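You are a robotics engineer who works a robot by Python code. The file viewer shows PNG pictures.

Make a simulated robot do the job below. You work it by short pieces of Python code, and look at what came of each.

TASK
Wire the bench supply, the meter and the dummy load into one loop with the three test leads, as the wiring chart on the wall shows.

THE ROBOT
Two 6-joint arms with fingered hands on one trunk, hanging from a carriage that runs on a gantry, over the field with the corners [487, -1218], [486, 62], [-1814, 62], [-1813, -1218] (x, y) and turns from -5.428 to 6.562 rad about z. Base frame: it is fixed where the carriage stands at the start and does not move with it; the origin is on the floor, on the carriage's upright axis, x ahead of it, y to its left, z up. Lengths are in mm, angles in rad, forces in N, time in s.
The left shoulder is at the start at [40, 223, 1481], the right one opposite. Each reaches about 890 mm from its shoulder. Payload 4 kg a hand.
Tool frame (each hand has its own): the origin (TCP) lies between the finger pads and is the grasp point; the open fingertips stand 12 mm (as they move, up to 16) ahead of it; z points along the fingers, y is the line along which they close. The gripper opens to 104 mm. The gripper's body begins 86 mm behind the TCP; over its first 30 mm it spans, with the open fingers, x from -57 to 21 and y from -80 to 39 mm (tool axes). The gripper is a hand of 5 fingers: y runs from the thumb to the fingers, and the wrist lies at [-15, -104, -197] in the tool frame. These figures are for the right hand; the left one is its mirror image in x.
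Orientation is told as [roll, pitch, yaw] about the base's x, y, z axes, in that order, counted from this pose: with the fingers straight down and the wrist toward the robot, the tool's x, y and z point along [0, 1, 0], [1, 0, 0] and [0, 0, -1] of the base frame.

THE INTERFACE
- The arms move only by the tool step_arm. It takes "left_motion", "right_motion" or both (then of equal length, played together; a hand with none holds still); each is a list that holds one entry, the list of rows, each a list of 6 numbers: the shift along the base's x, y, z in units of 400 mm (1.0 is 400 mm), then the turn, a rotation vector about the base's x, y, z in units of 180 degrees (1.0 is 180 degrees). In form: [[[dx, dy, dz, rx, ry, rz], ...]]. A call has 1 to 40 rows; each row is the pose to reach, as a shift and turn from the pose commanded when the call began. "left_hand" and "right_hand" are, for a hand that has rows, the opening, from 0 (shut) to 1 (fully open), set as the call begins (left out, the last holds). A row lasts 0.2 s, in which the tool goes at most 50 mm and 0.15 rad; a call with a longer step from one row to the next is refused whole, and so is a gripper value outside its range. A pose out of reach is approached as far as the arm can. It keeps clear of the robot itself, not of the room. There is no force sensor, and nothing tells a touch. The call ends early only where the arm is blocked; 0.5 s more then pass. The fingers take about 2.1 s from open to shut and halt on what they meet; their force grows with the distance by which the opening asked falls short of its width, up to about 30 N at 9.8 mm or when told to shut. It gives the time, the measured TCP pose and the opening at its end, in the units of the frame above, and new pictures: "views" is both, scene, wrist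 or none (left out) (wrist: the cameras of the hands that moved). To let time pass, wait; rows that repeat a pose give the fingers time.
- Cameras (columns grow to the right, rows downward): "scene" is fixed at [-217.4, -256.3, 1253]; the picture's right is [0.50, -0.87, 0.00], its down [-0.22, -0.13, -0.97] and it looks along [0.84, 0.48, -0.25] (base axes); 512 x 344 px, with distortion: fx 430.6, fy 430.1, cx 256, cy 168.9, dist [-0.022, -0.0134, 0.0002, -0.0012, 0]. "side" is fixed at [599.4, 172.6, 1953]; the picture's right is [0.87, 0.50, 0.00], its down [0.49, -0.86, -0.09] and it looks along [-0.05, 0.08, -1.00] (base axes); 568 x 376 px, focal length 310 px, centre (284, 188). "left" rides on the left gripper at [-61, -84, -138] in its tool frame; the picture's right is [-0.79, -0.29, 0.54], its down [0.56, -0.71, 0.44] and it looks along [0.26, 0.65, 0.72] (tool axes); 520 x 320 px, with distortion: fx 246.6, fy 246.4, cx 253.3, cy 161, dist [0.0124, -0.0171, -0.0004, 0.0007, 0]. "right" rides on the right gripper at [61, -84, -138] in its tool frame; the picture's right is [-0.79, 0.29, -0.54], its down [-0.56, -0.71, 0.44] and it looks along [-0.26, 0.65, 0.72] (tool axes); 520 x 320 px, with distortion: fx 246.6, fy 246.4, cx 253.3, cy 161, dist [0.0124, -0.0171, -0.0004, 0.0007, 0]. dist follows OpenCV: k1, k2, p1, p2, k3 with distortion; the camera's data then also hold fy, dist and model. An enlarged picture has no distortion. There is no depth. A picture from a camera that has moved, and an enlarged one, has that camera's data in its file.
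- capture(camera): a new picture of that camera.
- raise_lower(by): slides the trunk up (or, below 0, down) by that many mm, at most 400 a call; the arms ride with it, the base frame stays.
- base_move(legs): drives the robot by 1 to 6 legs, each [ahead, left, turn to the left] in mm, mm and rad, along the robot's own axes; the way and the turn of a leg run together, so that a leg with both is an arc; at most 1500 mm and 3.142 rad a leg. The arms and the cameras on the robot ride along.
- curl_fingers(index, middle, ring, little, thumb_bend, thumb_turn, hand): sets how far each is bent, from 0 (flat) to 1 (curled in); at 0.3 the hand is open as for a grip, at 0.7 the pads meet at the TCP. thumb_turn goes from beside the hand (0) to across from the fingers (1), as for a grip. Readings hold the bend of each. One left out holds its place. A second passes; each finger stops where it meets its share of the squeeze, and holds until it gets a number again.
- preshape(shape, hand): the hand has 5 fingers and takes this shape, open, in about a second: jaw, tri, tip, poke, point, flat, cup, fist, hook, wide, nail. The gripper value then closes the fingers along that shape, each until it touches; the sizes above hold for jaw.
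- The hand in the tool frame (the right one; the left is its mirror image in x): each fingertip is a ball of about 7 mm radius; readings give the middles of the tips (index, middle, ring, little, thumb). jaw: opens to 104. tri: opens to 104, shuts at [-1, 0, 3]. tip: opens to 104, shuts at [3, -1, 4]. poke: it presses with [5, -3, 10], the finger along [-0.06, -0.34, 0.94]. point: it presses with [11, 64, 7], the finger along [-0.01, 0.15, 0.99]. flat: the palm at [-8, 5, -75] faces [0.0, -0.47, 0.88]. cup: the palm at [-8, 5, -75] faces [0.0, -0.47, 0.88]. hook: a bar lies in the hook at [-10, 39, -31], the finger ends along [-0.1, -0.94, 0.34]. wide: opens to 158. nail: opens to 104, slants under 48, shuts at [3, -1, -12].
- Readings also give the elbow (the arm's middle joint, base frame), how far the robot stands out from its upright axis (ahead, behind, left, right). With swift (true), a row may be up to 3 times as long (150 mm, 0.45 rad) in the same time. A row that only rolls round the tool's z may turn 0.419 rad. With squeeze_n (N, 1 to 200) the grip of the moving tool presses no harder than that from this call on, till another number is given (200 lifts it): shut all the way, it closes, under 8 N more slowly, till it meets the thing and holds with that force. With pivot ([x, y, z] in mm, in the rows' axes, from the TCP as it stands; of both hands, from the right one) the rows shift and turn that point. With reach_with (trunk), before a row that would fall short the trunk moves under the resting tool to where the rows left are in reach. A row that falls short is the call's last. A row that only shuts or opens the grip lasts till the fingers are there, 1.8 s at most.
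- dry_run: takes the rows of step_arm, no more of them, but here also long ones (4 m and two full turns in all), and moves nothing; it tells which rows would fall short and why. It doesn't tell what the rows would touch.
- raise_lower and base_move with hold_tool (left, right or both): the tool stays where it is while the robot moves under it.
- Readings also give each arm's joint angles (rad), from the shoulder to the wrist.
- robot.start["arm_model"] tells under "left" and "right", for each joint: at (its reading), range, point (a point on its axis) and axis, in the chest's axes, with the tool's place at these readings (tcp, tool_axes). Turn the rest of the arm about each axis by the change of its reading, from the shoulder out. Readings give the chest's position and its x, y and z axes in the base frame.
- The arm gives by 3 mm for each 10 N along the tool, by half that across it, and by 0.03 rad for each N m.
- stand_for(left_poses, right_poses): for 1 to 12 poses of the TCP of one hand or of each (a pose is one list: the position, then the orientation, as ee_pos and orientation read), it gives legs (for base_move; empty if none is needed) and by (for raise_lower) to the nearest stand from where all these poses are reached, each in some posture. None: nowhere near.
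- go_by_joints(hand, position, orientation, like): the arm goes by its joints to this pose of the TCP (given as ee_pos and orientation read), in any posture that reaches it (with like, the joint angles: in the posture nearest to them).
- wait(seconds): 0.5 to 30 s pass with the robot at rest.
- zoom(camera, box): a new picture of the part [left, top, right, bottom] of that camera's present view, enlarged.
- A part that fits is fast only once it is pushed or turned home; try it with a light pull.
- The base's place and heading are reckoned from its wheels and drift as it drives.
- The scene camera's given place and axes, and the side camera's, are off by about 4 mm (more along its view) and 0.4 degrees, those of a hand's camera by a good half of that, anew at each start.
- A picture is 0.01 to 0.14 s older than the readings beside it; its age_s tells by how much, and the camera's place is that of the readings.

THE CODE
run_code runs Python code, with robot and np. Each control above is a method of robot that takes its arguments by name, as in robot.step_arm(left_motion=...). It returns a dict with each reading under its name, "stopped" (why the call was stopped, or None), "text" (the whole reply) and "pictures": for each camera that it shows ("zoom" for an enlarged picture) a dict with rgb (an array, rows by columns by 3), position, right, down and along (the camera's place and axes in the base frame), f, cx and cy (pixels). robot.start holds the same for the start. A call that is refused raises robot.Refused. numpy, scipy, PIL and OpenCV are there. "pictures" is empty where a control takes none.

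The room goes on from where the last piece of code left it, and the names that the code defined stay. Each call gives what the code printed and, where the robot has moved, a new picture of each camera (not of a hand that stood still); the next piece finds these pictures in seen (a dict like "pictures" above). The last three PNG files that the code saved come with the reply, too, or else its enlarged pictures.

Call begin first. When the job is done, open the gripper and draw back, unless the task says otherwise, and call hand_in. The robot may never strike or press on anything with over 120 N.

Request:
begin()

```text
The code runs in /workdir/runs/start0.
time_s: 0.0
left_ee_pos: [305.9, 329.5, 1086.0]
left_orientation: [-0.002, 0.0, 0.0]
left_gripper_width: 103.3
left_shape: jaw
left_bend: [0.3, 0.3, 0.3, 0.3, 0.3, 0.98]
left_fingertips: [[-11.5, 58.8, 3.1], [10.3, 59.1, 3.3], [31.7, 60.0, -0.3], [55.2, 54.4, -17.5], [0.1, -59.6, 1.2]]
left_joint angles: [-0.646, 0.642, 0.0, 2.503, 0.18, -1.164, 0.55]
left_elbow: [-104.4, 429.2, 1242.5]
right_ee_pos: [645.8, 10.5, 981.5]
right_orientation: [0.0, 0.001, 0.0]
right_gripper_width: 103.4
right_shape: jaw
right_bend: [0.3, 0.3, 0.3, 0.3, 0.3, 0.98]
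right_fingertips: [[10.6, 58.6, 3.6], [-10.3, 59.1, 4.0], [-30.3, 59.2, 0.2], [-55.8, 55.1, -17.6], [0.2, -58.3, 1.8]]
right_joint angles: [0.592, -0.288, 0.0, 0.93, 2.773, 0.908, -2.923]
right_elbow: [250.4, -124.8, 1222.8]
trunk travel left (down, up): [-654.0, 146.0]
robot x, y, heading: [-0.9, -1.5, 0.001]
stands out: [721.0, 177.0, 506.0, 292.0]
chest position: [0.0, 0.0, 1480.7]
chest axes: [[1.0, 0.0, 0.0], [0.0, 1.0, 0.0], [0.0, 0.0, 1.0]]
at 0 s; pictures: scene, right, left, side
```

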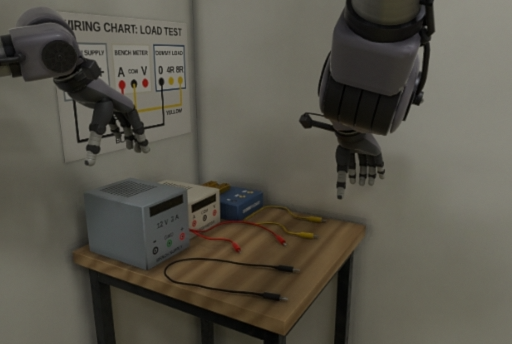

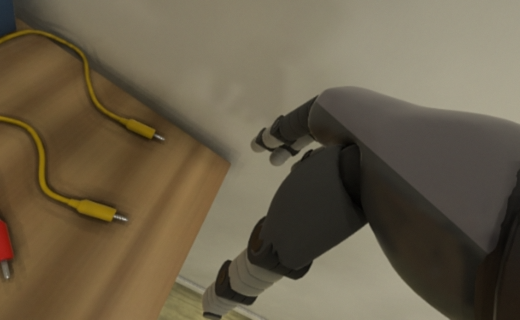

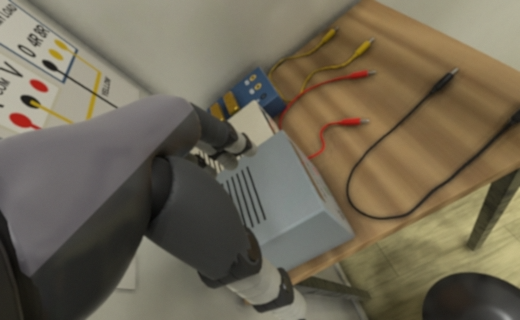

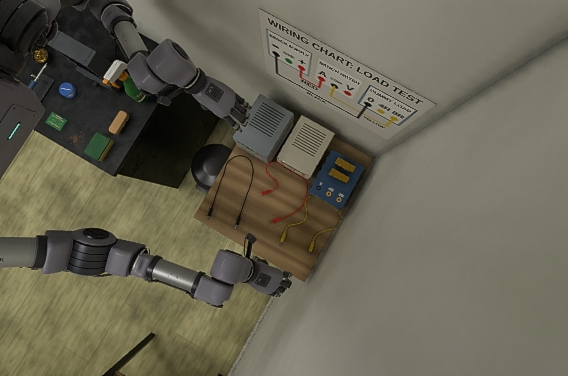

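```python
from PIL import Image
import cv2, json
def save(p,name):
    Image.fromarray(p['rgb']).save(name)
print(robot.start.keys())
print(robot.start['arm_model'])
r=robot.zoom(camera='side',box=[250,0,450,150]); save(r['pictures']['zoom'],'a.png'); print({k:v for k,v in r['pictures']['zoom'].items() if k!='rgb'}, r['pictures']['zoom']['rgb'].shape)
r=robot.zoom(camera='side',box=[180,80,390,290]); save(r['pictures']['zoom'],'b.png')
r=robot.zoom(camera='scene',box=[70,160,330,320]); save(r['pictures']['zoom'],'c.png')
```

```text
dict_keys(['stopped', 'text', 'time_s', 'left_ee_pos', 'left_orientation', 'left_gripper_width', 'left_shape', 'left_bend', 'left_fingertips', 'left_joint angles', 'left_elbow', 'right_ee_pos', 'right_orientation', 'right_gripper_width', 'right_shape', 'right_bend', 'right_fingertips', 'right_joint angles', 'right_elbow', 'trunk travel left (down, up)', 'robot x, y, heading', 'stands out', 'chest position', 'chest axes', 'pictures', 'arm_model'])
{'left': {'at': [-0.64612, 0.64141, 0.0, 2.50315, 0.18029, -1.16396, 0.55065], 'range': [[-1.15192, 2.96706], [-0.40143, 2.56563], [0.0, 0.0], [0.03491, 2.51327], [-2.86234, 2.86234], [-2.00713, 2.00713], [-3.00197, 3.00197]], 'point': [[40.0, 152.3, 0.0], [40.0, 223.0, 0.0], [-9.8, 284.8, -66.0], [-101.8, 428.9, -238.4], [-5.8, 392.2, -249.2], [201.6, 344.6, -197.0], [234.7, 344.6, -240.9]], 'axis': [[0.0, -1.0, 0.0], [0.7984, 0.0, -0.6021], [0.0, 0.0, 0.0], [-0.3603, -0.8012, -0.4777], [-0.8632, 0.4805, -0.1549], [-0.4179, -0.8522, -0.3149], [-0.6018, 0.0, 0.7986]], 'slides': [False, False, False, False, False, False, False], 'tcp': [306.1, 329.6, -394.2], 'tool_axes': [[0.0, 1.0, 0.0], [1.0, 0.0, 0.0], [0.0, 0.0, -1.0]]}, 'right': {'at': [0.59236, -0.28815, 0.0, 0.93009, 2.77333, 0.90809, -2.9243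], 'range': [[-1.15192, 2.96706], [-0.40143, 2.56563], [0.0, 0.0], [0.03491, 2.51327], [-2.86234, 2.86234], [-2.00713, 2.00713], [-3.00197, 3.00197]], 'point': [[40.0, -152.4, 0.0], [40.0, -223.0, 0.0], [95.3, -193.6, -82.1], [249.3, -125.2, -256.8], [344.7, -101.5, -289.0], [540.8, -4.7, -302.9], [573.9, -4.7, -346.9]], 'axis': [[0.0, -1.0, 0.0], [-0.8296, 0.0, -0.5584], [0.0, 0.0, 0.0], [0.1587, -0.9588, -0.2358], [0.9851, 0.1699, -0.0279], [-0.1721, 0.9765, -0.1298], [0.6019, 0.0, -0.7986]], 'slides': [False, False, False, False, False, False, False], 'tcp': [645.3, 10.3, -500.2], 'tool_axes': [[0.0001, 1.0, 0.0], [1.0, -0.0001, 0.0001], [0.0001, 0.0, -1.0]]}}
{'position': array([ 599.4,  172.6, 1953. ]), 'right': array([0.8679, 0.4968, 0.    ]), 'down': array([ 0.4947, -0.8643, -0.0907]), 'along': array([-0.0451,  0.0787, -0.9959]), 'f': 776.6, 'cx': 118.6, 'cy': 471.3, 'age_s': 0.048} (376, 568, 3)
at 0 s; pictures: a.png, b.png, c.png
```

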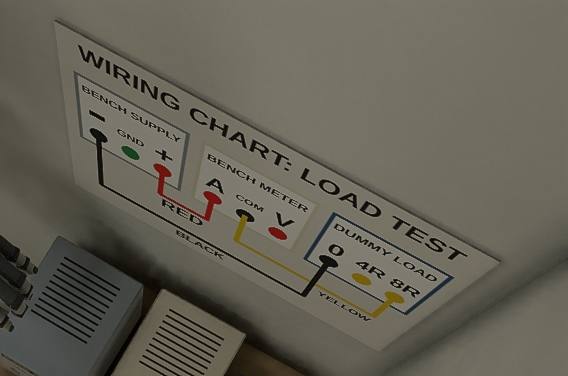

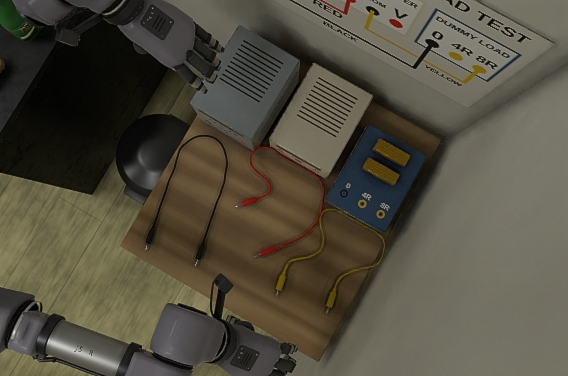

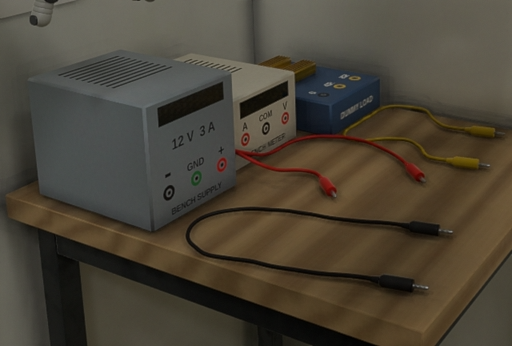

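```python
Z={}
def zoom(cam,box,name):
    r=robot.zoom(camera=cam,box=box); p=r['pictures']['zoom']; Z[name]=p; save(p,name+'.png'); return p
zoom('scene',[135,185,245,259],'a')
zoom('scene',[215,195,335,275],'b')
zoom('side',[250,130,370,210],'c')
for k in 'abc': print({kk:v for kk,v in Z[k].items() if kk!='rgb'})
print({kk:v for kk,v in robot.start['pictures']['right'].items() if kk!='rgb'})
print(robot.start['text'])
```

```text
{'position': array([-217.4, -256.3, 1253. ]), 'right': array([ 0.4963, -0.8681,  0.    ]), 'down': array([-0.219 , -0.1252, -0.9677]), 'along': array([ 0.8401,  0.4803, -0.2523]), 'f': 2001.5, 'cx': 563.1, 'cy': -74.7, 'age_s': 0.083}
{'position': array([-217.4, -256.3, 1253. ]), 'right': array([ 0.4963, -0.8681,  0.    ]), 'down': array([-0.219 , -0.1252, -0.9677]), 'along': array([ 0.8401,  0.4803, -0.2523]), 'f': 1833.5, 'cx': 174.6, 'cy': -109.5, 'age_s': 0.083}
{'position': array([ 599.4,  172.6, 1953. ]), 'right': array([0.8679, 0.4968, 0.    ]), 'down': array([ 0.4947, -0.8643, -0.0907]), 'along': array([-0.0451,  0.0787, -0.9959]), 'f': 1456.2, 'cx': 161.8, 'cy': 272.6, 'age_s': 0.048}
{'position': array([ 559.9,   72.4, 1118.4]), 'right': array([ 0.2889, -0.7884,  0.5431]), 'down': array([-0.7061, -0.5585, -0.4352]), 'along': array([ 0.6465, -0.2578, -0.7181]), 'f': 246.6, 'cx': 253.3, 'cy': 161.0, 'fy': 246.4, 'dist': array([ 0.0124, -0.0171, -0.0004,  0.0007,  0.    ]), 'model': 'radial', 'age_s': 0.043}
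time_s: 0.0
left_ee_pos: [305.9, 329.5, 1086.0]
left_orientation: [-0.002, 0.0, 0.0]
left_gripper_width: 103.3
left_shape: jaw
left_bend: [0.3, 0.3, 0.3, 0.3, 0.3, 0.98]
left_fingertips: [[-11.5, 58.8, 3.1], [10.3, 59.1, 3.3], [31.7, 60.0, -0.3], [55.2, 54.4, -17.5], [0.1, -59.6, 1.2]]
left_joint angles: [-0.646, 0.642, 0.0, 2.503, 0.18, -1.164, 0.55]
left_elbow: [-104.4, 429.2, 1242.5]
right_ee_pos: [645.8, 10.5, 981.5]
right_orientation: [0.0, 0.001, 0.0]
right_gripper_width: 103.4
right_shape: jaw
right_bend: [0.3, 0.3, 0.3, 0.3, 0.3, 0.98]
right_fingertips: [[10.6, 58.6, 3.6], [-10.3, 59.1, 4.0], [-30.3, 59.2, 0.2], [-55.8, 55.1, -17.6], [0.2, -58.3, 1.8]]
right_joint angles: [0.592, -0.288, 0.0, 0.93, 2.773, 0.908, -2.923]
right_elbow: [250.4, -124.8, 1222.8]
trunk travel left (down, up): [-654.0, 146.0]
robot x, y, heading: [-0.9, -1.5, 0.001]
stands out: [721.0, 177.0, 506.0, 292.0]
chest position: [0.0, 0.0, 1480.7]
chest axes: [[1.0, 0.0, 0.0], [0.0, 1.0, 0.0], [0.0, 0.0, 1.0]]
at 0 s; pictures: a.png, b.png, c.png
```

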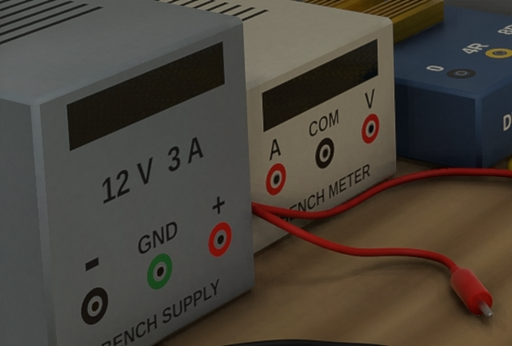

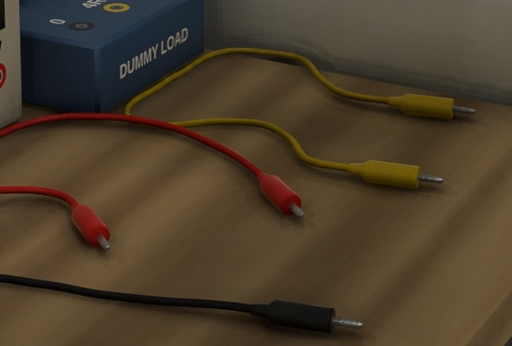

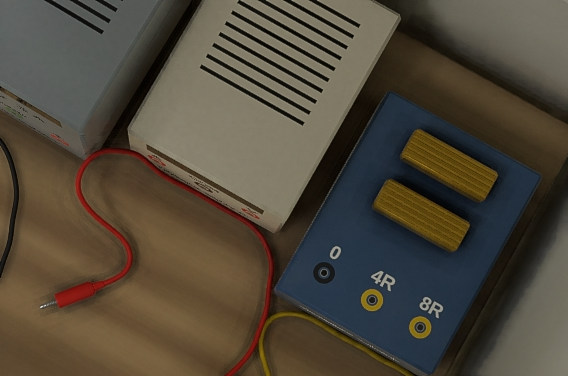

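```python
def ray(p,u,v):
    fx=p['f']; fy=p.get('fy',fx)
    if 'dist' in p and p['dist'] is not None:
        K=np.array([[fx,0,p['cx']],[0,fy,p['cy']],[0,0,1.]])
        x,y=cv2.undistortPoints(np.array([[[u,v]]],float),K,np.array(p['dist'],float))[0,0]
    else:
        x=(u-p['cx'])/fx; y=(v-p['cy'])/fy
    d=np.array(p['right'])*x+np.array(p['down'])*y+np.array(p['along'])
    return np.array(p['position'],float), d/np.linalg.norm(d)
def proj(p,X):
    X=np.array(X,float)-p['position']
    c=np.array([X@p['right'],X@p['down'],X@p['along']])
    fx=p['f']; fy=p.get('fy',fx)
    K=np.array([[fx,0,p['cx']],[0,fy,p['cy']],[0,0,1.]])
    d=np.array(p['dist'],float) if p.get('dist') is not None else np.zeros(5)
    return cv2.projectPoints(c[None],np.zeros(3),np.zeros(3),K,d)[0][0,0]
def tri(*obs):
    A=np.zeros((3,3)); b=np.zeros(3); rs=[]
    for p,u,v in obs:
        o,d=ray(p,u,v); M=np.eye(3)-np.outer(d,d); A+=M; b+=M@o; rs.append((o,M))
    X=np.linalg.solve(A,b)
    return X.round(1),[round(float(np.linalg.norm(M@(X-o))),1) for o,M in rs]
def onplane(p,u,v,val,ax=2):
    o,d=ray(p,u,v); t=(val-o[ax])/d[ax]; return (o+t*d).round(1)
a,b,c=Z['a'],Z['b'],Z['c']
print('load0',tri((a,461,73),(c,324,273)))
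print('load4',tri((a,499,53),(c,372,300)))
print('meterA',tri((a,276,179),(c,156,161)))
print('meterCOM',tri((a,324,153),(c,204,188)))
print('meterV',tri((a,370,128),(c,252,214)))
print('red1 tip',tri((a,489,313),(c,41,307)))
s=robot.start['pictures']
zoom('side',[190,170,330,270],'d')
zoom('scene',[150,220,330,320],'e')
zoom('side',[210,85,330,185],'f')
```

```text
load0 (array([655.9, 311.3, 898.6]), [3.4, 3.4])
load4 (array([695.7, 311.4, 898.7]), [3.5, 3.5])
meterA (array([507.9, 324.2, 885.7]), [3.3, 3.3])
meterCOM (array([548.5, 324.6, 885.5]), [2.9, 2.9])
meterV (array([589. , 325. , 885.8]), [3.2, 3.2])
red1 tip (array([485.4, 188.2, 855.7]), [3.6, 3.6])
at 0 s; pictures: d.png, e.png, f.png
```

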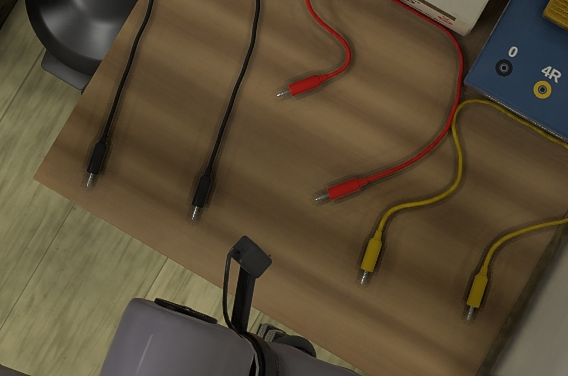

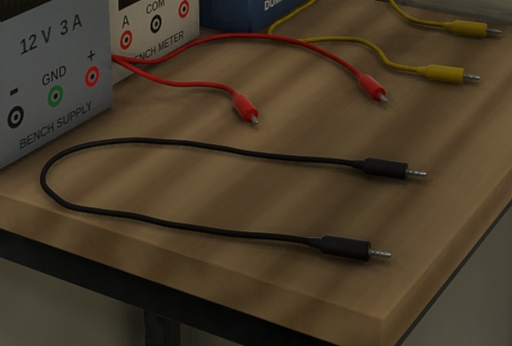

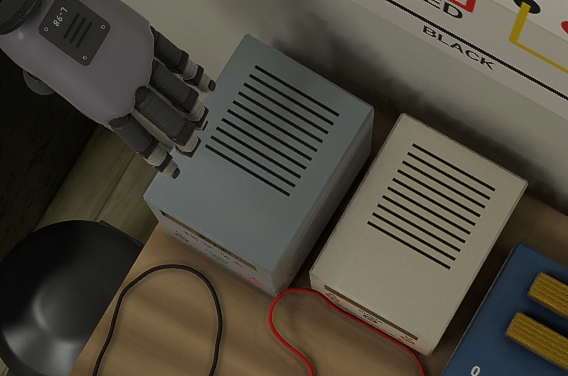

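```python
d,e,f=Z['d'],Z['e'],Z['f']
for n,o in {'blk1 tip':((d,89,187),(e,391,254)),'blk1 front':((d,94,172),(e,370,251)),'blk1 back':((d,102,143),(e,322,243)),
 'blk2 tip':((d,195,221),(e,426,174)),'blk2 front':((d,199,205),(e,406,172)),'blk2 back':((d,207,176),(e,365,166)),
 'red1 tip':((d,276,96),(e,256,122)),'red1 front':((d,290,91),(e,251,115)),
 'red2 tip':((d,315,199),(e,385,100)),'red2 front':((d,330,193),(e,379,93)),
 'y1 tip':((d,363,285),(e,480,77)),'y1 front':((d,367,270),(e,463,75)),'y1 back':((d,376,240),(e,428,71)),
 'y2 tip':((d,469,320),(e,501,32)),'y2 front':((d,474,306),(e,486,30)),
 'table corner':((d,34,178),(e,385,320)),
 'supply +':((f,257,279),(a,220,239)),
 'supply top FL':((f,144,197),(a,35,101)),'supply top FR':((f,273,271),(a,243,20)),
 'meter top FR':((c,275,229),(a,392,16)),
 'load top FL':((c,274,291),(a,478,92))}.items():
    print(n,tri(*o))
```

```text
blk1 tip (array([374.9,  25. , 853.4]), [4.2, 4.2])
blk1 front (array([372. ,  38.6, 852.8]), [5.0, 5.0])
blk1 back (array([364.5,  66.6, 853.9]), [4.2, 4.2])
blk2 tip (array([477.1,  47.4, 853.3]), [3.9, 3.9])
blk2 front (array([473.2,  61.4, 853. ]), [4.6, 4.6])
blk2 back (array([466. ,  88.8, 853.7]), [4.4, 4.4])
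red1 tip (array([484.3, 187.2, 855.8]), [3.3, 3.3])
red1 front (array([493.5, 197.6, 855.2]), [3.6, 3.6])
red2 tip (array([564.7, 121.1, 856.3]), [3.9, 3.9])
red2 front (array([574.5, 132.1, 855.8]), [4.9, 4.9])
y1 tip (array([643. ,  74.4, 855.6]), [3.9, 3.9])
y1 front (array([639.5,  88. , 855.8]), [4.2, 4.2])
y1 back (array([633.2, 116.1, 855.7]), [4.3, 4.3])
y2 tip (array([744.4,  95.2, 855.5]), [4.1, 4.1])
y2 front (array([742.2, 108.6, 855.5]), [4.3, 4.3])
table corner (array([323.9,   4.7, 845.2]), [4.9, 4.9])
supply + (array([439.2, 304.5, 884.4]), [4.3, 4.3])
supply top FL (array([334.9, 306.6, 982.9]), [2.8, 2.8])
supply top FR (array([462.5, 304.7, 982.8]), [4.2, 4.2])
meter top FR (array([607.1, 318.2, 943. ]), [0.0, 0.0])
load top FL (array([630.1, 282.7, 900.4]), [2.2, 2.2])
at 0 s; pictures: none, as the robot has not moved
```

```python
import time
from scipy.spatial.transform import Rotation as Rot
from scipy.optimize import least_squares
R0=np.array([[0,1,0],[1,0,0],[0,0,-1.]]).T
def o2R(o): return Rot.from_euler('xyz',o).as_matrix()@R0
def R2o(R): return Rot.from_matrix(R@R0.T).as_euler('xyz')
AM=robot.start['arm_model']
def fk(hand,q,pts=False):
    m=AM[hand]; R=np.eye(3); t=np.zeros(3); P=[]
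    for i in range(7):
        ax=np.array(m['axis'][i]); p=np.array(m['point'][i])
        P.append(R@p+t)
        if np.linalg.norm(ax)<.5: continue
        Ri=Rot.from_rotvec(ax/np.linalg.norm(ax)*(q[i]-m['at'][i])).as_matrix()
        t=R@(p-Ri@p)+t; R=R@Ri
    T=R@np.array(m['tcp'])+t; RR=R@np.array(m['tool_axes']).T
    return (T,RR,np.array(P)) if pts else (T,RR)
print(fk('right',robot.start['right_joint angles'],True))
zoom('scene',[250,280,300,313],'a')
zoom('scene',[270,220,330,260],'b')
zoom('side',[300,130,400,290],'c')
```

```text
(array([ 645.15909117,   10.17618287, -500.48134   ]), array([[ 1.17985969e-03,  9.99999294e-01, -2.01924706e-04],
       [ 9.99999253e-01, -1.17979220e-03,  3.34040090e-04],
       [ 3.33791621e-04, -2.02318676e-04, -9.99999929e-01]]), array([[  40.        , -152.4       ,    0.        ],
       [  40.        , -223.        ,    0.        ],
       [  95.27290096, -193.61484844,  -82.12356109],
       [ 249.21572352, -125.2494871 , -256.88750117],
       [ 344.60282408, -101.55992105, -289.1333615 ],
       [ 540.70252873,   -4.77683524, -303.15477853],
       [ 573.7892232 ,   -4.79793766, -347.16477971]]))
at 0 s; pictures: a.png, b.png, c.png
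```

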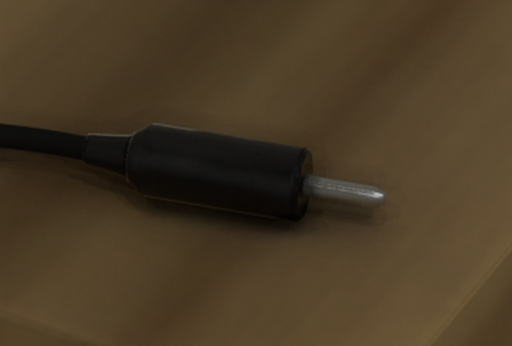

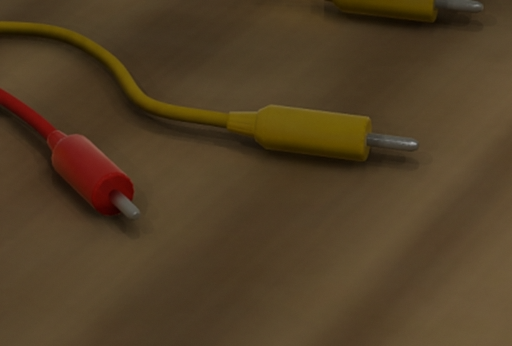

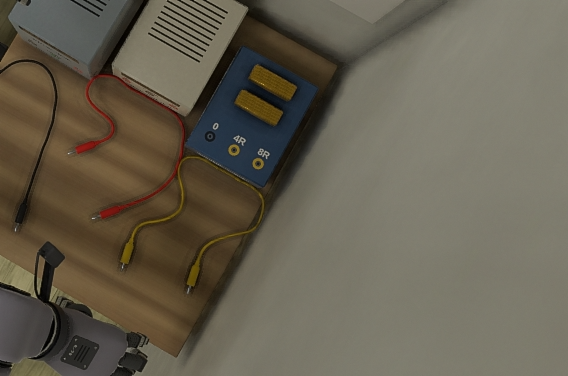

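```python
c=Z['c']; S=robot.start['pictures']['side']; SC=robot.start['pictures']['scene']
print('table corner FR',onplane(c,178,357,847),'BR',onplane(c,338,64,847))
print('wall floor',onplane(S,229,374,0),onplane(S,275,300,0))
print('chart corner BR',tri((S,388,140),(SC,190,132)),'TR',tri((S,436,104),(SC,187,22)), 'BL', tri((S,272,75),(SC,65,163)))
print('load corners',[onplane(c,u,v,899) for u,v in [(186,147),(261,187),(318,85),(244,47)]])
for u,v in [(180,187),(110,170),(135,175),(175,60),(95,5),(35,130)]: print((u,v),onplane(S,u,v,0),onplane(S,u,v,750))
r=robot.capture(camera='side'); 
zoom('side',[0,0,280,230],'a')
zoom('side',[0,190,284,376],'b')
```

```text
table corner FR [776.   10.7 847. ] BR [773.1 516.9 847. ]
wall floor [ 781.3 -809.9    0. ] [ 805.5 -298.6    0. ]
chart corner BR (array([ 757.6,  523.1, 1042.3]), [1.6, 1.6]) TR (array([ 754.9,  518.1, 1346.2]), [2.6, 2.6]) BL (array([ 350.2,  531.9, 1034.7]), [2.5, 2.5])
load corners [array([631.4, 283.5, 899. ]), array([753.8, 286.9, 899. ]), array([754.3, 458.7, 899. ]), array([633. , 454.3, 899. ])]
(180, 187) [-63.7   5.3   0. ] [190.9  69.5 750. ]
(110, 170) [-507.2 -123.3    0. ] [-82.2  -9.7 750. ]
(135, 175) [-352.   -71.4    0. ] [ 13.4  22.3 750. ]
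(175, 60) [-531.2  704.5    0. ] [-97.  500.2 750. ]
(95, 5) [-1197.1   765.7     0. ] [-507.2  537.9  750. ]
(35, 130) [-1067.   -144.2    -0. ] [-427.1  -22.5  750. ]
at 0 s; pictures: a.png, b.png
```

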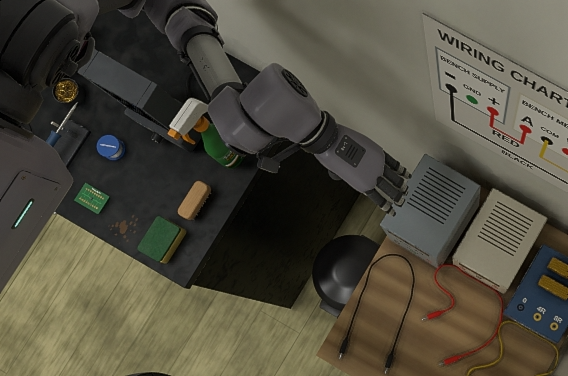

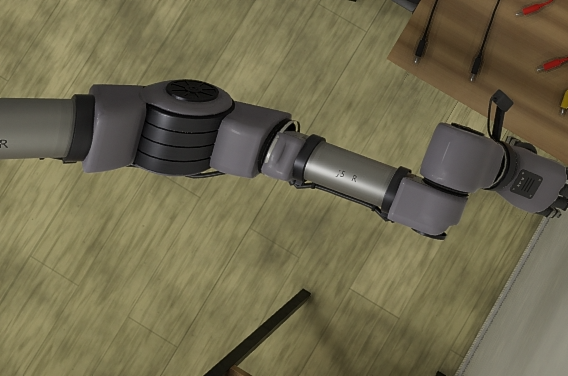

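```python
IDX=[0,1,3,4,5,6]
def Rz(a): return Rot.from_euler('z',a).as_matrix()
def ik(hand,T,R,q0):
    m=AM[hand]; lo=np.array([m['range'][i][0] for i in IDX]); hi=np.array([m['range'][i][1] for i in IDX])
    def full(x):
        q=np.zeros(7); q[IDX]=x; return q
    def res(x):
        t,r=fk(hand,full(x)); return np.r_[(t-T)/200,Rot.from_matrix(r@R.T).as_rotvec()]
    x0=np.clip(np.array(q0)[IDX],lo+1e-3,hi-1e-3)
    s=least_squares(res,x0,bounds=(lo,hi),xtol=1e-6,ftol=1e-6,max_nfev=60)
    return full(s.x),np.linalg.norm(s.fun)
def tochest(stand,T,R):
    x,y,h,z=stand; Q=Rz(h); return Q.T@(np.array(T)-[x,y,z]),Q.T@R
def toworld(stand,P):
    x,y,h,z=stand; return P@Rz(h).T+[x,y,z]
def allik(hand,stand,T,R,n=14,seed=0):
    rng=np.random.default_rng(seed); t,r=tochest(stand,T,R); out=[]
    for k in range(n):
        q0=np.array([rng.uniform(-.5,1.5),rng.uniform(-.2,1.2),0,rng.uniform(.5,2.2),rng.uniform(-2.5,2.5),rng.uniform(-1.5,1.5),rng.uniform(-2.5,2.5)])
        q,e=ik(hand,t,r,q0)
        if e<2e-3 and not any(np.abs(q-o).max()<.05 for o in out): out.append(q)
    return out
def gripR(hand,pin_heading,alpha,pin_pitch=0):
    # pin direction; alpha: fingers lean toward the pin direction; pin on index side
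    ch,sh=np.cos(pin_heading),np.sin(pin_heading)
    f=np.array([ch,sh,0]); up=np.array([0,0,1.]); a=alpha-pin_pitch
    z=np.sin(a)*f-np.cos(a)*up; xi=np.cos(a)*f+np.sin(a)*up
    x=xi if hand=='right' else -xi
    return np.array([x,np.cross(z,x),z]).T
D=np.radians
np.set_printoptions(precision=2,suppress=True,linewidth=160)
t0=time.time()
for hand,stand in [('right',(270,-170,D(90),1480)),('right',(300,-120,D(65),1480)),('left',(470,-120,D(80),1480))]:
    print(hand,stand)
    for nm,T,hd in [('blk1',(368,53,855),-77),('red1',(503,208,855),-131),('mid',(450,180,950),180 if hand=='right' else 0),('ins-',(359,289,884),90),('insCOM',(548,308,886),90),('y1',(636,102,855),-77)]:
        for q in allik(hand,stand,T,gripR(hand,D(hd),D(15)),n=8):
            P=toworld(stand,fk(hand,q,True)[2])
            print('  ',nm,q,'elbow',P[3].round(),'wr',P[5].round())
print(time.time()-t0)
```

```text
right (270, -170, np.float64(1.5707963267948966), 1480)
   blk1 [-0.16  0.03  0.    1.41 -2.54  1.65  1.35] elbow [ 505. -154. 1136.] wr [ 455.  140. 1042.]
   blk1 [-0.17 -0.25  0.    1.61  0.34 -1.81 -1.69] elbow [ 408. -157. 1146.] wr [ 455.  140. 1042.]
   red1 [-0.    0.35  0.    1.11 -1.99  1.11  1.86] elbow [ 610. -100. 1157.] wr [ 625.  189. 1042.]
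   red1 [-0.03  0.21  0.    1.49  0.89 -1.26 -0.93] elbow [ 565. -110. 1143.] wr [ 625.  189. 1042.]
   mid [-0.39 -0.17  0.    2.07  0.14 -1.04 -0.06] elbow [ 436. -231. 1155.] wr [ 516.   75. 1137.]
   insCOM [ 0.12 -0.19  0.    1.16 -0.93 -1.19  1.98] elbow [ 427.  -60. 1148.] wr [ 443.  242. 1073.]
   insCOM [ 0.1  -0.    0.    1.48  2.48  1.36 -1.41] elbow [ 493.  -67. 1140.] wr [ 443.  242. 1073.]
   y1 [ 0.06  0.53  0.    0.93 -2.13  1.66  1.  ] elbow [ 667.  -81. 1186.] wr [ 723.  189. 1042.]
   y1 [ 0.02  0.4   0.    1.32  0.96 -1.79 -1.81] elbow [ 628.  -92. 1164.] wr [ 723.  189. 1042.]
right (300, -120, np.float64(1.1344640137963142), 1480)
   red1 [ 0.17 -0.02  0.    1.02 -2.45  1.31  1.71] elbow [ 549.  -96. 1146.] wr [ 625.  189. 1042.]
   red1 [ 0.15 -0.23  0.    1.28  0.46 -1.45 -1.23] elbow [ 480.  -73. 1153.] wr [ 625.  189. 1042.]
   mid [-0.34 -0.2   0.    1.85 -2.77  1.07  2.57] elbow [ 422. -224. 1152.] wr [ 516.   76. 1137.]
   y1 [ 0.31  0.16  0.    0.88 -2.68  1.82  0.87] elbow [ 623.  -81. 1165.] wr [ 723.  189. 1042.]
   y1 [ 0.29 -0.05  0.    1.07  0.34 -1.93 -2.09] elbow [ 556.  -55. 1159.] wr [ 723.  189. 1042.]
left (470, -120, np.float64(1.3962634015954636), 1480)
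   blk1 [-0.54  0.21  0.    1.62 -2.17  1.15  1.72] elbow [ 162. -173. 1175.] wr [ 251.   93. 1042.]
   blk1 [-0.56 -0.07  0.    1.93  0.64 -1.39 -1.25] elbow [ 254. -199. 1172.] wr [ 251.   93. 1042.]
   red1 [ 0.28 -0.15  0.    0.89 -2.82  1.68  1.15] elbow [ 331.   69. 1161.] wr [ 467.  326. 1042.]
   red1 [ 0.27 -0.38  0.    1.01  0.16 -1.75 -1.84] elbow [ 402.   47. 1179.] wr [ 467.  326. 1042.]
   ins- [-0.12 -0.32  0.    1.66  2.14  1.42 -1.27] elbow [ 361.  -70. 1152.] wr [ 463.  223. 1071.]
9.310917377471924
at 0 s; pictures: none, as the robot has not moved
```

```python
ST={}
def upd(r):
    ST.update({k:v for k,v in r.items() if k not in('pictures','text')})
    if r.get('stopped'): print('STOPPED',r['stopped'])
    return r
upd(robot.start)
def grip(hand,val,n=1,**kw):
    return upd(robot.step_arm(**{hand+'_motion':[[[0]*6]*n],hand+'_hand':val},**kw))
ims=[]
for sh in ['tri','tip','nail']:
    upd(robot.preshape(shape=sh,hand='left'))
    for v in [0.25,0.12]:
        r=grip('left',v); upd(robot.wait(seconds=1))
        print(sh,v,ST['left_gripper_width'],ST['left_fingertips'],ST['left_bend'])
    p=robot.zoom(camera='scene',box=[40,70,190,170])['pictures']['zoom']['rgb']
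    q=robot.capture(camera='left')['pictures']['left']['rgb']
    Image.fromarray(np.hstack([p[:320],q])).save(sh+'.png')
```

```text
tri 0.25 25.0 [[-6.8, 19.8, 4.7], [9.6, 20.3, 3.7], [25.9, -7.5, -55.0], [42.2, -10.0, -62.5], [-0.2, -20.1, 4.4]] [0.6, 0.6, 0.95, 0.96, 0.61, 1.0]
tri 0.12 10.5 [[-6.8, 14.1, 3.3], [10.1, 13.0, 3.5], [25.2, -7.0, -54.8], [43.2, -9.3, -62.0], [0.6, -14.1, 2.9]] [0.65, 0.65, 0.95, 0.96, 0.66, 1.0]
tip 0.25 23.9 [[-6.8, 19.4, 4.2], [9.8, -4.5, -47.3], [25.2, -7.0, -54.8], [41.4, -9.8, -62.1], [-0.3, -20.6, 2.7]] [0.61, 0.93, 0.95, 0.96, 0.61, 1.0]
tip 0.12 13.4 [[-7.0, 12.8, 4.5], [9.1, -4.6, -47.5], [26.4, -6.9, -54.6], [41.4, -9.8, -62.1], [0.7, -14.4, 2.6]] [0.66, 0.93, 0.95, 0.96, 0.65, 1.0]
nail 0.25 25.3 [[-8.0, 18.9, -11.9], [9.1, -4.6, -47.5], [25.9, -7.4, -54.3], [42.5, -10.1, -62.1], [-0.7, -20.9, -13.0]] [0.71, 0.93, 0.95, 0.96, 0.5, 1.0]
nail 0.12 12.5 [[-6.2, 11.9, -12.5], [10.3, -4.3, -46.4], [25.9, -7.4, -54.3], [42.0, -9.9, -61.5], [-0.8, -14.1, -12.7]] [0.73, 0.93, 0.95, 0.96, 0.5, 1.0]
at 19 s; pictures: scene, left, side, tri.png, tip.png, nail.png
```

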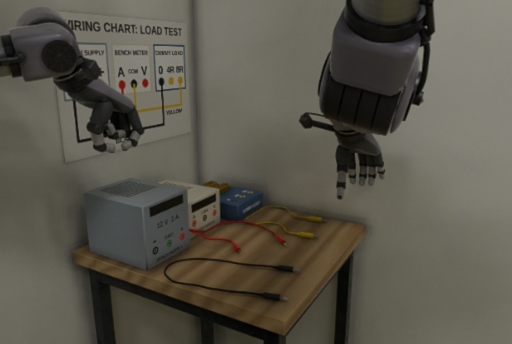

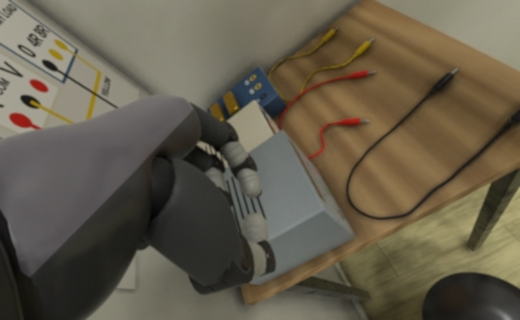

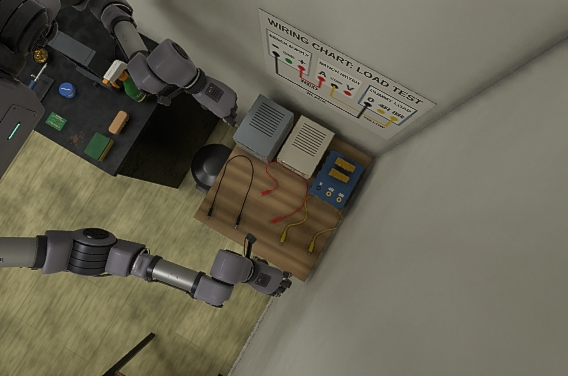

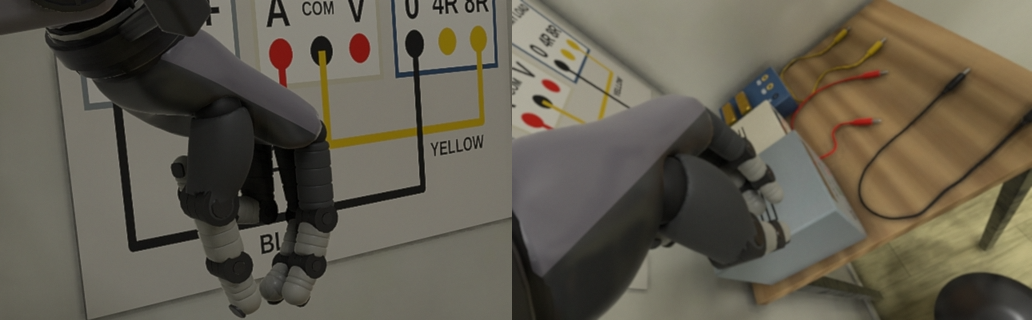

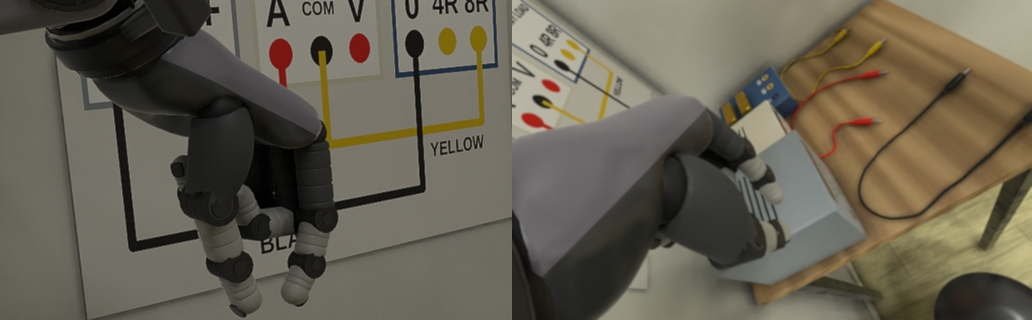

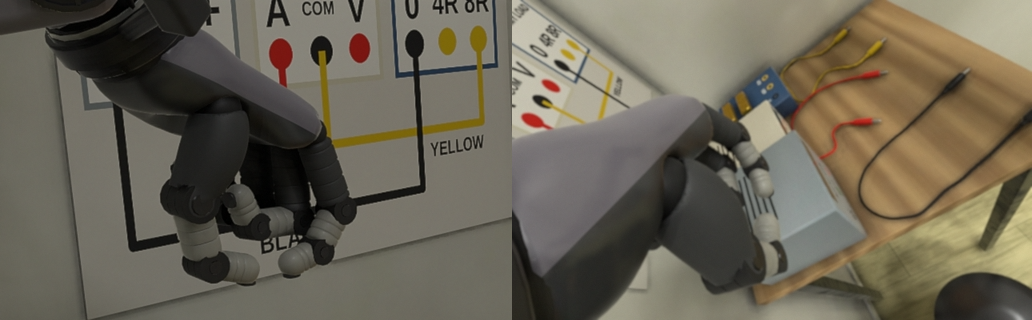

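```python
CMD={}
def meas(hand): return np.array(ST[hand+'_ee_pos'],float),o2R(ST[hand+'_orientation'])
def sync(hand): CMD[hand]=meas(hand)
sync('left'); sync('right')
def rows_for(hand,wps,step=25,astep=0.1):
    p0,R0_=CMD[hand]; rows=[]; pa,Ra=p0,R0_
    for pb,Rb in wps:
        pb=np.array(pb,float); Rb=Ra if Rb is None else Rb
        rv=Rot.from_matrix(Rb@Ra.T).as_rotvec()
        n=max(1,int(np.ceil(max(np.linalg.norm(pb-pa)/step,np.linalg.norm(rv)/astep)-1e-6)))
        for k in range(1,n+1):
            p=pa+(pb-pa)*k/n; R=Rot.from_rotvec(rv*k/n).as_matrix()@Ra
            rows.append((p,R))
        pa,Ra=pb,Rb
    return rows
def rel(hand,rows):
    p0,R0_=CMD[hand]
    return [list(map(float,np.r_[(p-p0)/400,Rot.from_matrix(R@R0_.T).as_rotvec()/np.pi])) for p,R in rows]
def go(hand,wps,step=25,astep=0.1,quiet=False,chunk=20,**kw):
    rows=rows_for(hand,wps,step,astep); r=None
    for i in range(0,len(rows),chunk):
        ch=rows[i:i+chunk]
        r=upd(robot.step_arm(**{hand+'_motion':[rel(hand,ch)]},**kw))
        p,R=meas(hand); e=p-ch[-1][0]; ea=Rot.from_matrix(R@ch[-1][1].T).as_rotvec()
        if r['stopped'] or np.linalg.norm(e)>12 or np.linalg.norm(ea)>.08:
            print('!! fell short',e,ea,r['text'][:400]); sync(hand); raise RuntimeError('short')
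        CMD[hand]=ch[-1]
    if not quiet: print(hand,'at',p,'err',e,'aerr',(ea*1000).round(),'q',ST[hand+'_joint angles'],'w',ST[hand+'_gripper_width'])
    return r
def mv(hand,p=None,R=None,d=None,**kw):
    if p is None: p=CMD[hand][0]+(np.array(d,float) if d is not None else 0)
    return go(hand,[(p,R)],**kw)
upd(robot.preshape(shape='tri',hand='left')); grip('left',0.25)
mv('right',[620,0,1100])
mv('right',[430,-200,1130])
a=zoom('side',[0,0,280,230],'a')
print('bench corner floor',onplane(a,291,308,0))
X=onplane(a,291,308,0)
for z in [700,750,800,850,900,950]: print(z,onplane(a,191,289,z))
print(robot.dry_run(right_motion=[[[0,0,0,0,0,0.5]]])['text'])
```

```text
!! fell short [  23.4    9.1 -108.9] [ 0. -0. -0.] time_s: 22.3
left_ee_pos: [305.9, 329.5, 1086.0]
left_orientation: [-0.002, 0.0, 0.0]
left_gripper_width: 25.5
left_shape: tri
left_bend: [0.6, 0.61, 0.95, 0.96, 0.61, 1.0]
left_fingertips: [[-7.2, 19.3, 4.2], [9.6, 19.6, 4.7], [25.4, -6.7, -55.2], [41.6, -9.8, -61.8], [0.7, -22.2, 2.8]]
left_joint angles: [-0.646, 0.642, 0.0, 2.503, 0.18, -1.164, 0.552]
left_elbow: [-104.4, 429.2, 1242.5]
right_e
Traceback (most recent call last):
  File "code9", line 35, in <module>
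    mv('right',[620,0,1100])
    ~~^^^^^^^^^^^^^^^^^^^^^^
  File "code9", line 33, in mv
    return go(hand,[(p,R)],**kw)
  File "code9", line 27, in go
    print('!! fell short',e,ea,r['text'][:400]); sync(hand); raise RuntimeError('short')
                                                             ^^^^^^^^^^^^^^^^^^^^^^^^^^^
RuntimeError: short
at 22 s; pictures: scene, right, left, side
```

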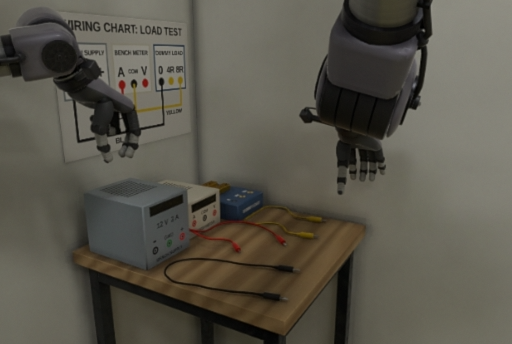

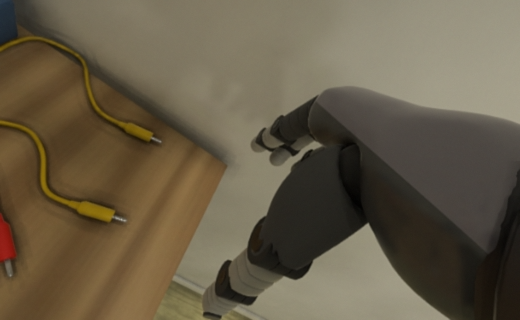

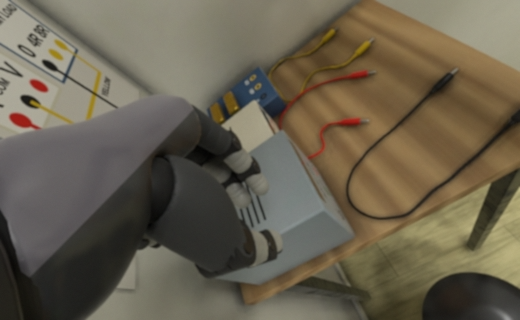

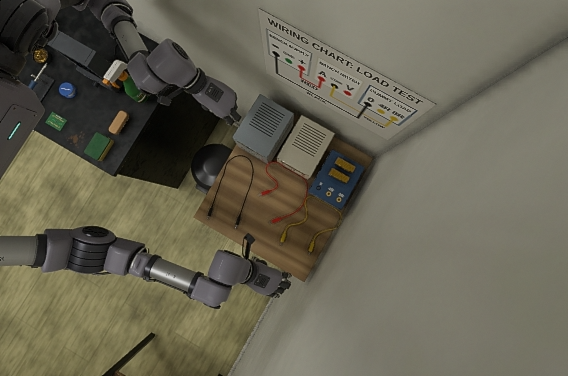

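```python
print(ST)
print(robot.dry_run(right_motion=[rel('right',rows_for('right',[([620,0,1100],None)]))])['text'])
print(robot.dry_run(right_motion=[rel('right',rows_for('right',[([600,-80,1020],None),([450,-220,1100],None)]))])['text'])
a=zoom('side',[0,0,280,230],'a')
print('bench corner floor',onplane(a,291,308,0))
for z in [700,750,800,850,900,950]: print(z,onplane(a,191,289,z))
```

```text
{'stopped': None, 'time_s': 22.3, 'left_ee_pos': [305.9, 329.5, 1086.0], 'left_orientation': [-0.002, 0.0, 0.0], 'left_gripper_width': 25.5, 'left_shape': 'tri', 'left_bend': [0.6, 0.61, 0.95, 0.96, 0.61, 1.0], 'left_fingertips': [[-7.2, 19.3, 4.2], [9.6, 19.6, 4.7], [25.4, -6.7, -55.2], [41.6, -9.8, -61.8], [0.7, -22.2, 2.8]], 'left_joint angles': [-0.646, 0.642, 0.0, 2.503, 0.18, -1.164, 0.552], 'left_elbow': [-104.4, 429.2, 1242.5], 'right_ee_pos': [643.4, 9.1, 991.1], 'right_orientation': [0.002, 0.001, 0.0], 'right_gripper_width': 103.4, 'right_shape': 'jaw', 'right_bend': [0.3, 0.3, 0.3, 0.3, 0.3, 0.98], 'right_fingertips': [[10.6, 58.6, 3.6], [-10.3, 59.1, 4.0], [-30.3, 59.2, 0.2], [-55.8, 55.1, -17.6], [0.2, -58.3, 1.8]], 'right_joint angles': [0.572, -0.293, 0.0, 0.993, 2.78, 0.949, -2.946], 'right_elbow': [243.5, -126.9, 1220.0], 'trunk travel left (down, up)': [-654.0, 146.0], 'robot x, y, heading': [-0.9, -1.5, 0.001], 'stands out': [719.0, 177.0, 506.0, 292.0], 'chest position': [0.0, 0.0, 1480.7], 'chest axes': [[1.0, 0.0, 0.0], [0.0, 1.0, 0.0], [0.0, 0.0, 1.0]], 'arm_model': {'left': {'at': [-0.64612, 0.64141, 0.0, 2.50315, 0.18029, -1.16396, 0.55065], 'range': [[-1.15192, 2.96706], [-0.40143, 2.56563], [0.0, 0.0], [0.03491, 2.51327], [-2.86234, 2.86234], [-2.00713, 2.00713], [-3.00197, 3.00197]], 'point': [[40.0, 152.3, 0.0], [40.0, 223.0, 0.0], [-9.8, 284.8, -66.0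], [-101.8, 428.9, -238.4], [-5.8, 392.2, -249.2], [201.6, 344.6, -197.0], [234.7, 344.6, -240.9]], 'axis': [[0.0, -1.0, 0.0], [0.7984, 0.0, -0.6021], [0.0, 0.0, 0.0], [-0.3603, -0.8012, -0.4777], [-0.8632, 0.4805, -0.1549], [-0.4179, -0.8522, -0.3149], [-0.6018, 0.0, 0.7986]], 'slides': [False, False, False, False, False, False, False], 'tcp': [306.1, 329.6, -394.2], 'tool_axes': [[0.0, 1.0, 0.0], [1.0, 0.0, 0.0], [0.0, 0.0, -1.0]]}, 'right': {'at': [0.59236, -0.28815, 0.0, 0.93009, 2.77333, 0.90809, -2.9243], 'range': [[-1.15192, 2.96706], [-0.40143, 2.56563], [0.0, 0.0], [0.03491, 2.51327], [-2.86234, 2.86234], [-2.00713, 2.00713], [-3.00197, 3.00197]], 'point': [[40.0, -152.4, 0.0], [40.0, -223.0, 0.0], [95.3, -193.6, -82.1], [249.3, -125.2, -256.8], [344.7, -101.5, -289.0], [540.8, -4.7, -302.9], [573.9, -4.7, -346.9]], 'axis': [[0.0, -1.0, 0.0], [-0.8296, 0.0, -0.5584], [0.0, 0.0, 0.0], [0.1587, -0.9588, -0.2358], [0.9851, 0.1699, -0.0279], [-0.1721, 0.9765, -0.1298], [0.6019, 0.0, -0.7986]], 'slides': [False, False, False, False, False, False, False], 'tcp': [645.3, 10.3, -500.2], 'tool_axes': [[0.0001, 1.0, 0.0], [1.0, -0.0001, 0.0001], [0.0001, 0.0, -1.0]]}}, "left joints allow a turn about the tool's z of": [0.175, -1.047], 'right hand out of reach, approached as far as the arm can': "row 1 (row 1: the arm would meet the robot's body; short by 14.0 mm and 0.0 rad)", "right joints allow a turn about the tool's z of": [0.0, 0.0]}
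right hand would fall short: row 1, 2, 3, 4, 5 (row 1: the arm would meet the robot's body; short by 23.0 mm and 0.0 rad; no clear posture reaches the last pose from here; it does with the tool turned by [0.524, 0.0, 0.0] rad about the base axes; with reach_with the robot looks for a place from which the rows are in reach)
right fingertips at the last pose, as now bent (base frame): [[677.0, 12.0, 1097.0], [678.0, -9.0, 1096.0], [678.0, -30.0, 1100.0], [674.0, -54.0, 1118.0], [560.0, 1.0, 1098.0]]
right hand would fall short: row 1, 2, 3, 4, 5, 6, 7, 8, 9, 10, 11, 12, 13, 14 (row 1: the arm would meet the robot's body; short by 18.0 mm and 0.0 rad; another posture of the arm reaches the last pose; with reach_with the robot looks for a place from which the rows are in reach)
right fingertips at the last pose, as now bent (base frame): [[507.0, -208.0, 1097.0], [508.0, -229.0, 1096.0], [508.0, -250.0, 1100.0], [504.0, -274.0, 1118.0], [390.0, -219.0, 1098.0]]
bench corner floor [-70.   -8.7   0. ]
700 [-71.2 -27.  700. ]
750 [-44.5 -19.1 750. ]
800 [-17.7 -11.1 800. ]
850 [  9.   -3.1 850. ]
900 [ 35.8   4.8 900. ]
950 [ 62.6  12.8 950. ]
at 22 s; pictures: scene, side, a.png
```

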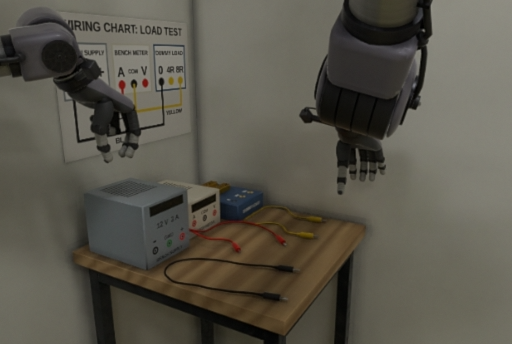

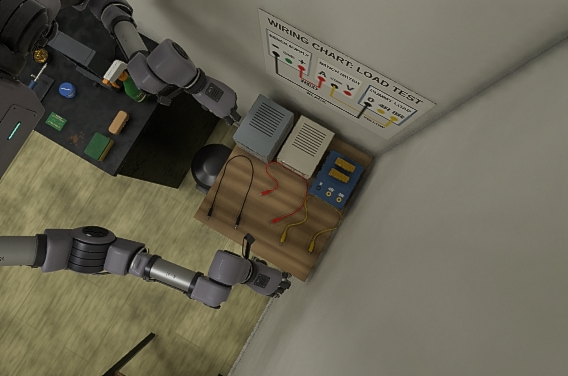

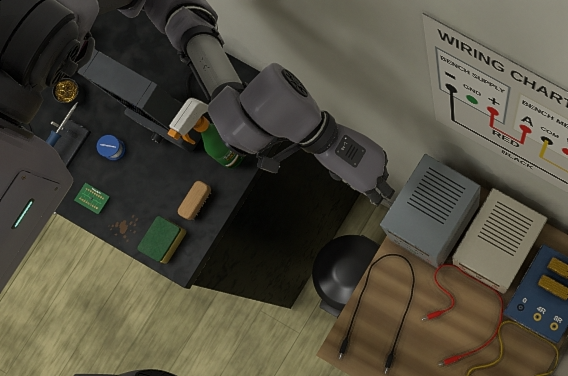

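```python
upd(robot.raise_lower(by=120))
r=upd(robot.base_move(legs=[[0,-250,0]]))
print(r['text'])
print({k:v for k,v in r['pictures']['scene'].items() if k!='rgb'})
sync('left');sync('right')
```

```text
time_s: 26.4
left_ee_pos: [304.8, 82.2, 1207.9]
left_orientation: [-0.002, 0.0, 0.001]
left_gripper_width: 25.5
left_shape: tri
left_bend: [0.6, 0.61, 0.95, 0.96, 0.61, 1.0]
left_fingertips: [[-7.2, 19.3, 4.2], [9.6, 19.6, 4.7], [25.4, -6.7, -55.2], [41.6, -9.8, -61.8], [0.7, -22.2, 2.8]]
left_joint angles: [-0.648, 0.646, 0.0, 2.505, 0.18, -1.164, 0.555]
left_elbow: [-103.1, 183.2, 1362.2]
right_ee_pos: [643.3, -236.7, 1111.6]
right_orientation: [0.0, 0.001, 0.002]
right_gripper_width: 103.4
right_shape: jaw
right_bend: [0.3, 0.3, 0.3, 0.3, 0.3, 0.98]
right_fingertips: [[10.6, 58.6, 3.6], [-10.3, 59.1, 4.0], [-30.3, 59.2, 0.2], [-55.8, 55.1, -17.6], [0.2, -58.3, 1.8]]
right_joint angles: [0.572, -0.295, 0.0, 0.997, 2.779, 0.951, -2.946]
right_elbow: [244.5, -367.7, 1338.0]
trunk travel left (down, up): [-774.0, 26.0]
robot x, y, heading: [-3.7, -246.4, -0.003]
stands out: [719.0, 177.0, 507.0, 292.0]
chest position: [0.2, -247.2, 1601.4]
chest axes: [[1.0, 0.0013, 0.0], [-0.0013, 1.0, -0.0001], [0.0, 0.0001, 1.0]]
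{'position': array([-217.4, -256.3, 1253. ]), 'right': array([ 0.5 , -0.87,  0.  ]), 'down': array([-0.22, -0.13, -0.97]), 'along': array([ 0.84,  0.48, -0.25]), 'f': 430.6, 'cx': 256.0, 'cy': 168.9, 'fy': 430.1, 'dist': array([-0.02, -0.01,  0.  , -0.  ,  0.  ]), 'model': 'radial', 'age_s': 0.073}
at 26 s; pictures: scene, right, left, side
```

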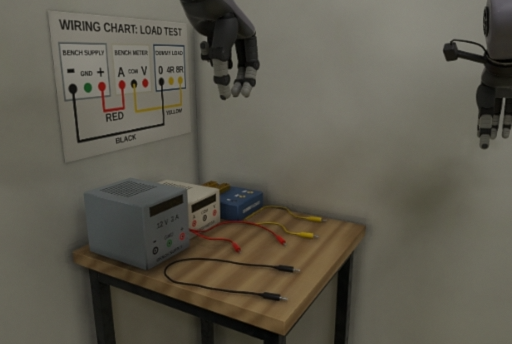

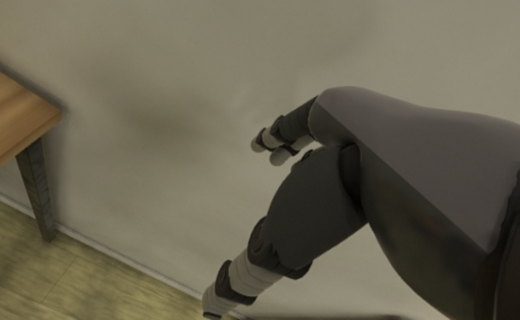

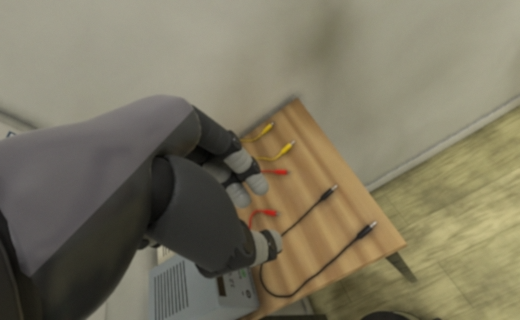

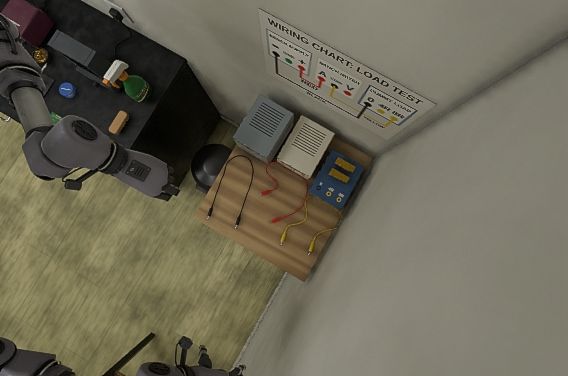

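```python
def dry(hand,wps,step=45,astep=.14):
    rows=rows_for(hand,wps,step,astep)
    return robot.dry_run(**{hand+'_motion':[rel(hand,rows[:40])]})['text'].split('\n')[0]
for w in [[([643,-400,1112],None)],[([643,-400,1112],None),([480,-470,1200],None)],[([643,-330,1112],None),([500,-400,1200],None)]]:
    print(dry('right',w))
zoom('side',[60,290,260,376],'a')
p=robot.capture(camera='right')['pictures']['right']; 
zoom('right',[100,220,400,320],'b')
```

```text
right hand would fall short: row 2, 3, 4 (row 2: joint 4, 6 at its end (1 is at the shoulder); short by 33.0 mm and 0.017 rad; another posture of the arm reaches the last pose; with reach_with the robot looks for a place from which the rows are in reach)
right hand would fall short: row 2, 3, 4, 5, 6, 7, 8, 9 (row 2: joint 4, 6 at its end (1 is at the shoulder); short by 33.0 mm and 0.017 rad; another posture of the arm reaches the last pose; with reach_with the robot looks for a place from which the rows are in reach)
right hand would fall short: row 2, 3, 4, 5, 6, 7, 8 (row 2: joint 4, 6 at its end (1 is at the shoulder); short by 13.0 mm and 0.017 rad; no clear posture reaches the last pose from here; it does with the tool turned by [0.192, 0.192, 0.0] rad about the base axes; with reach_with the robot looks for a place from which the rows are in reach)
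at 26 s; pictures: scene, side, a.png, b.png
```

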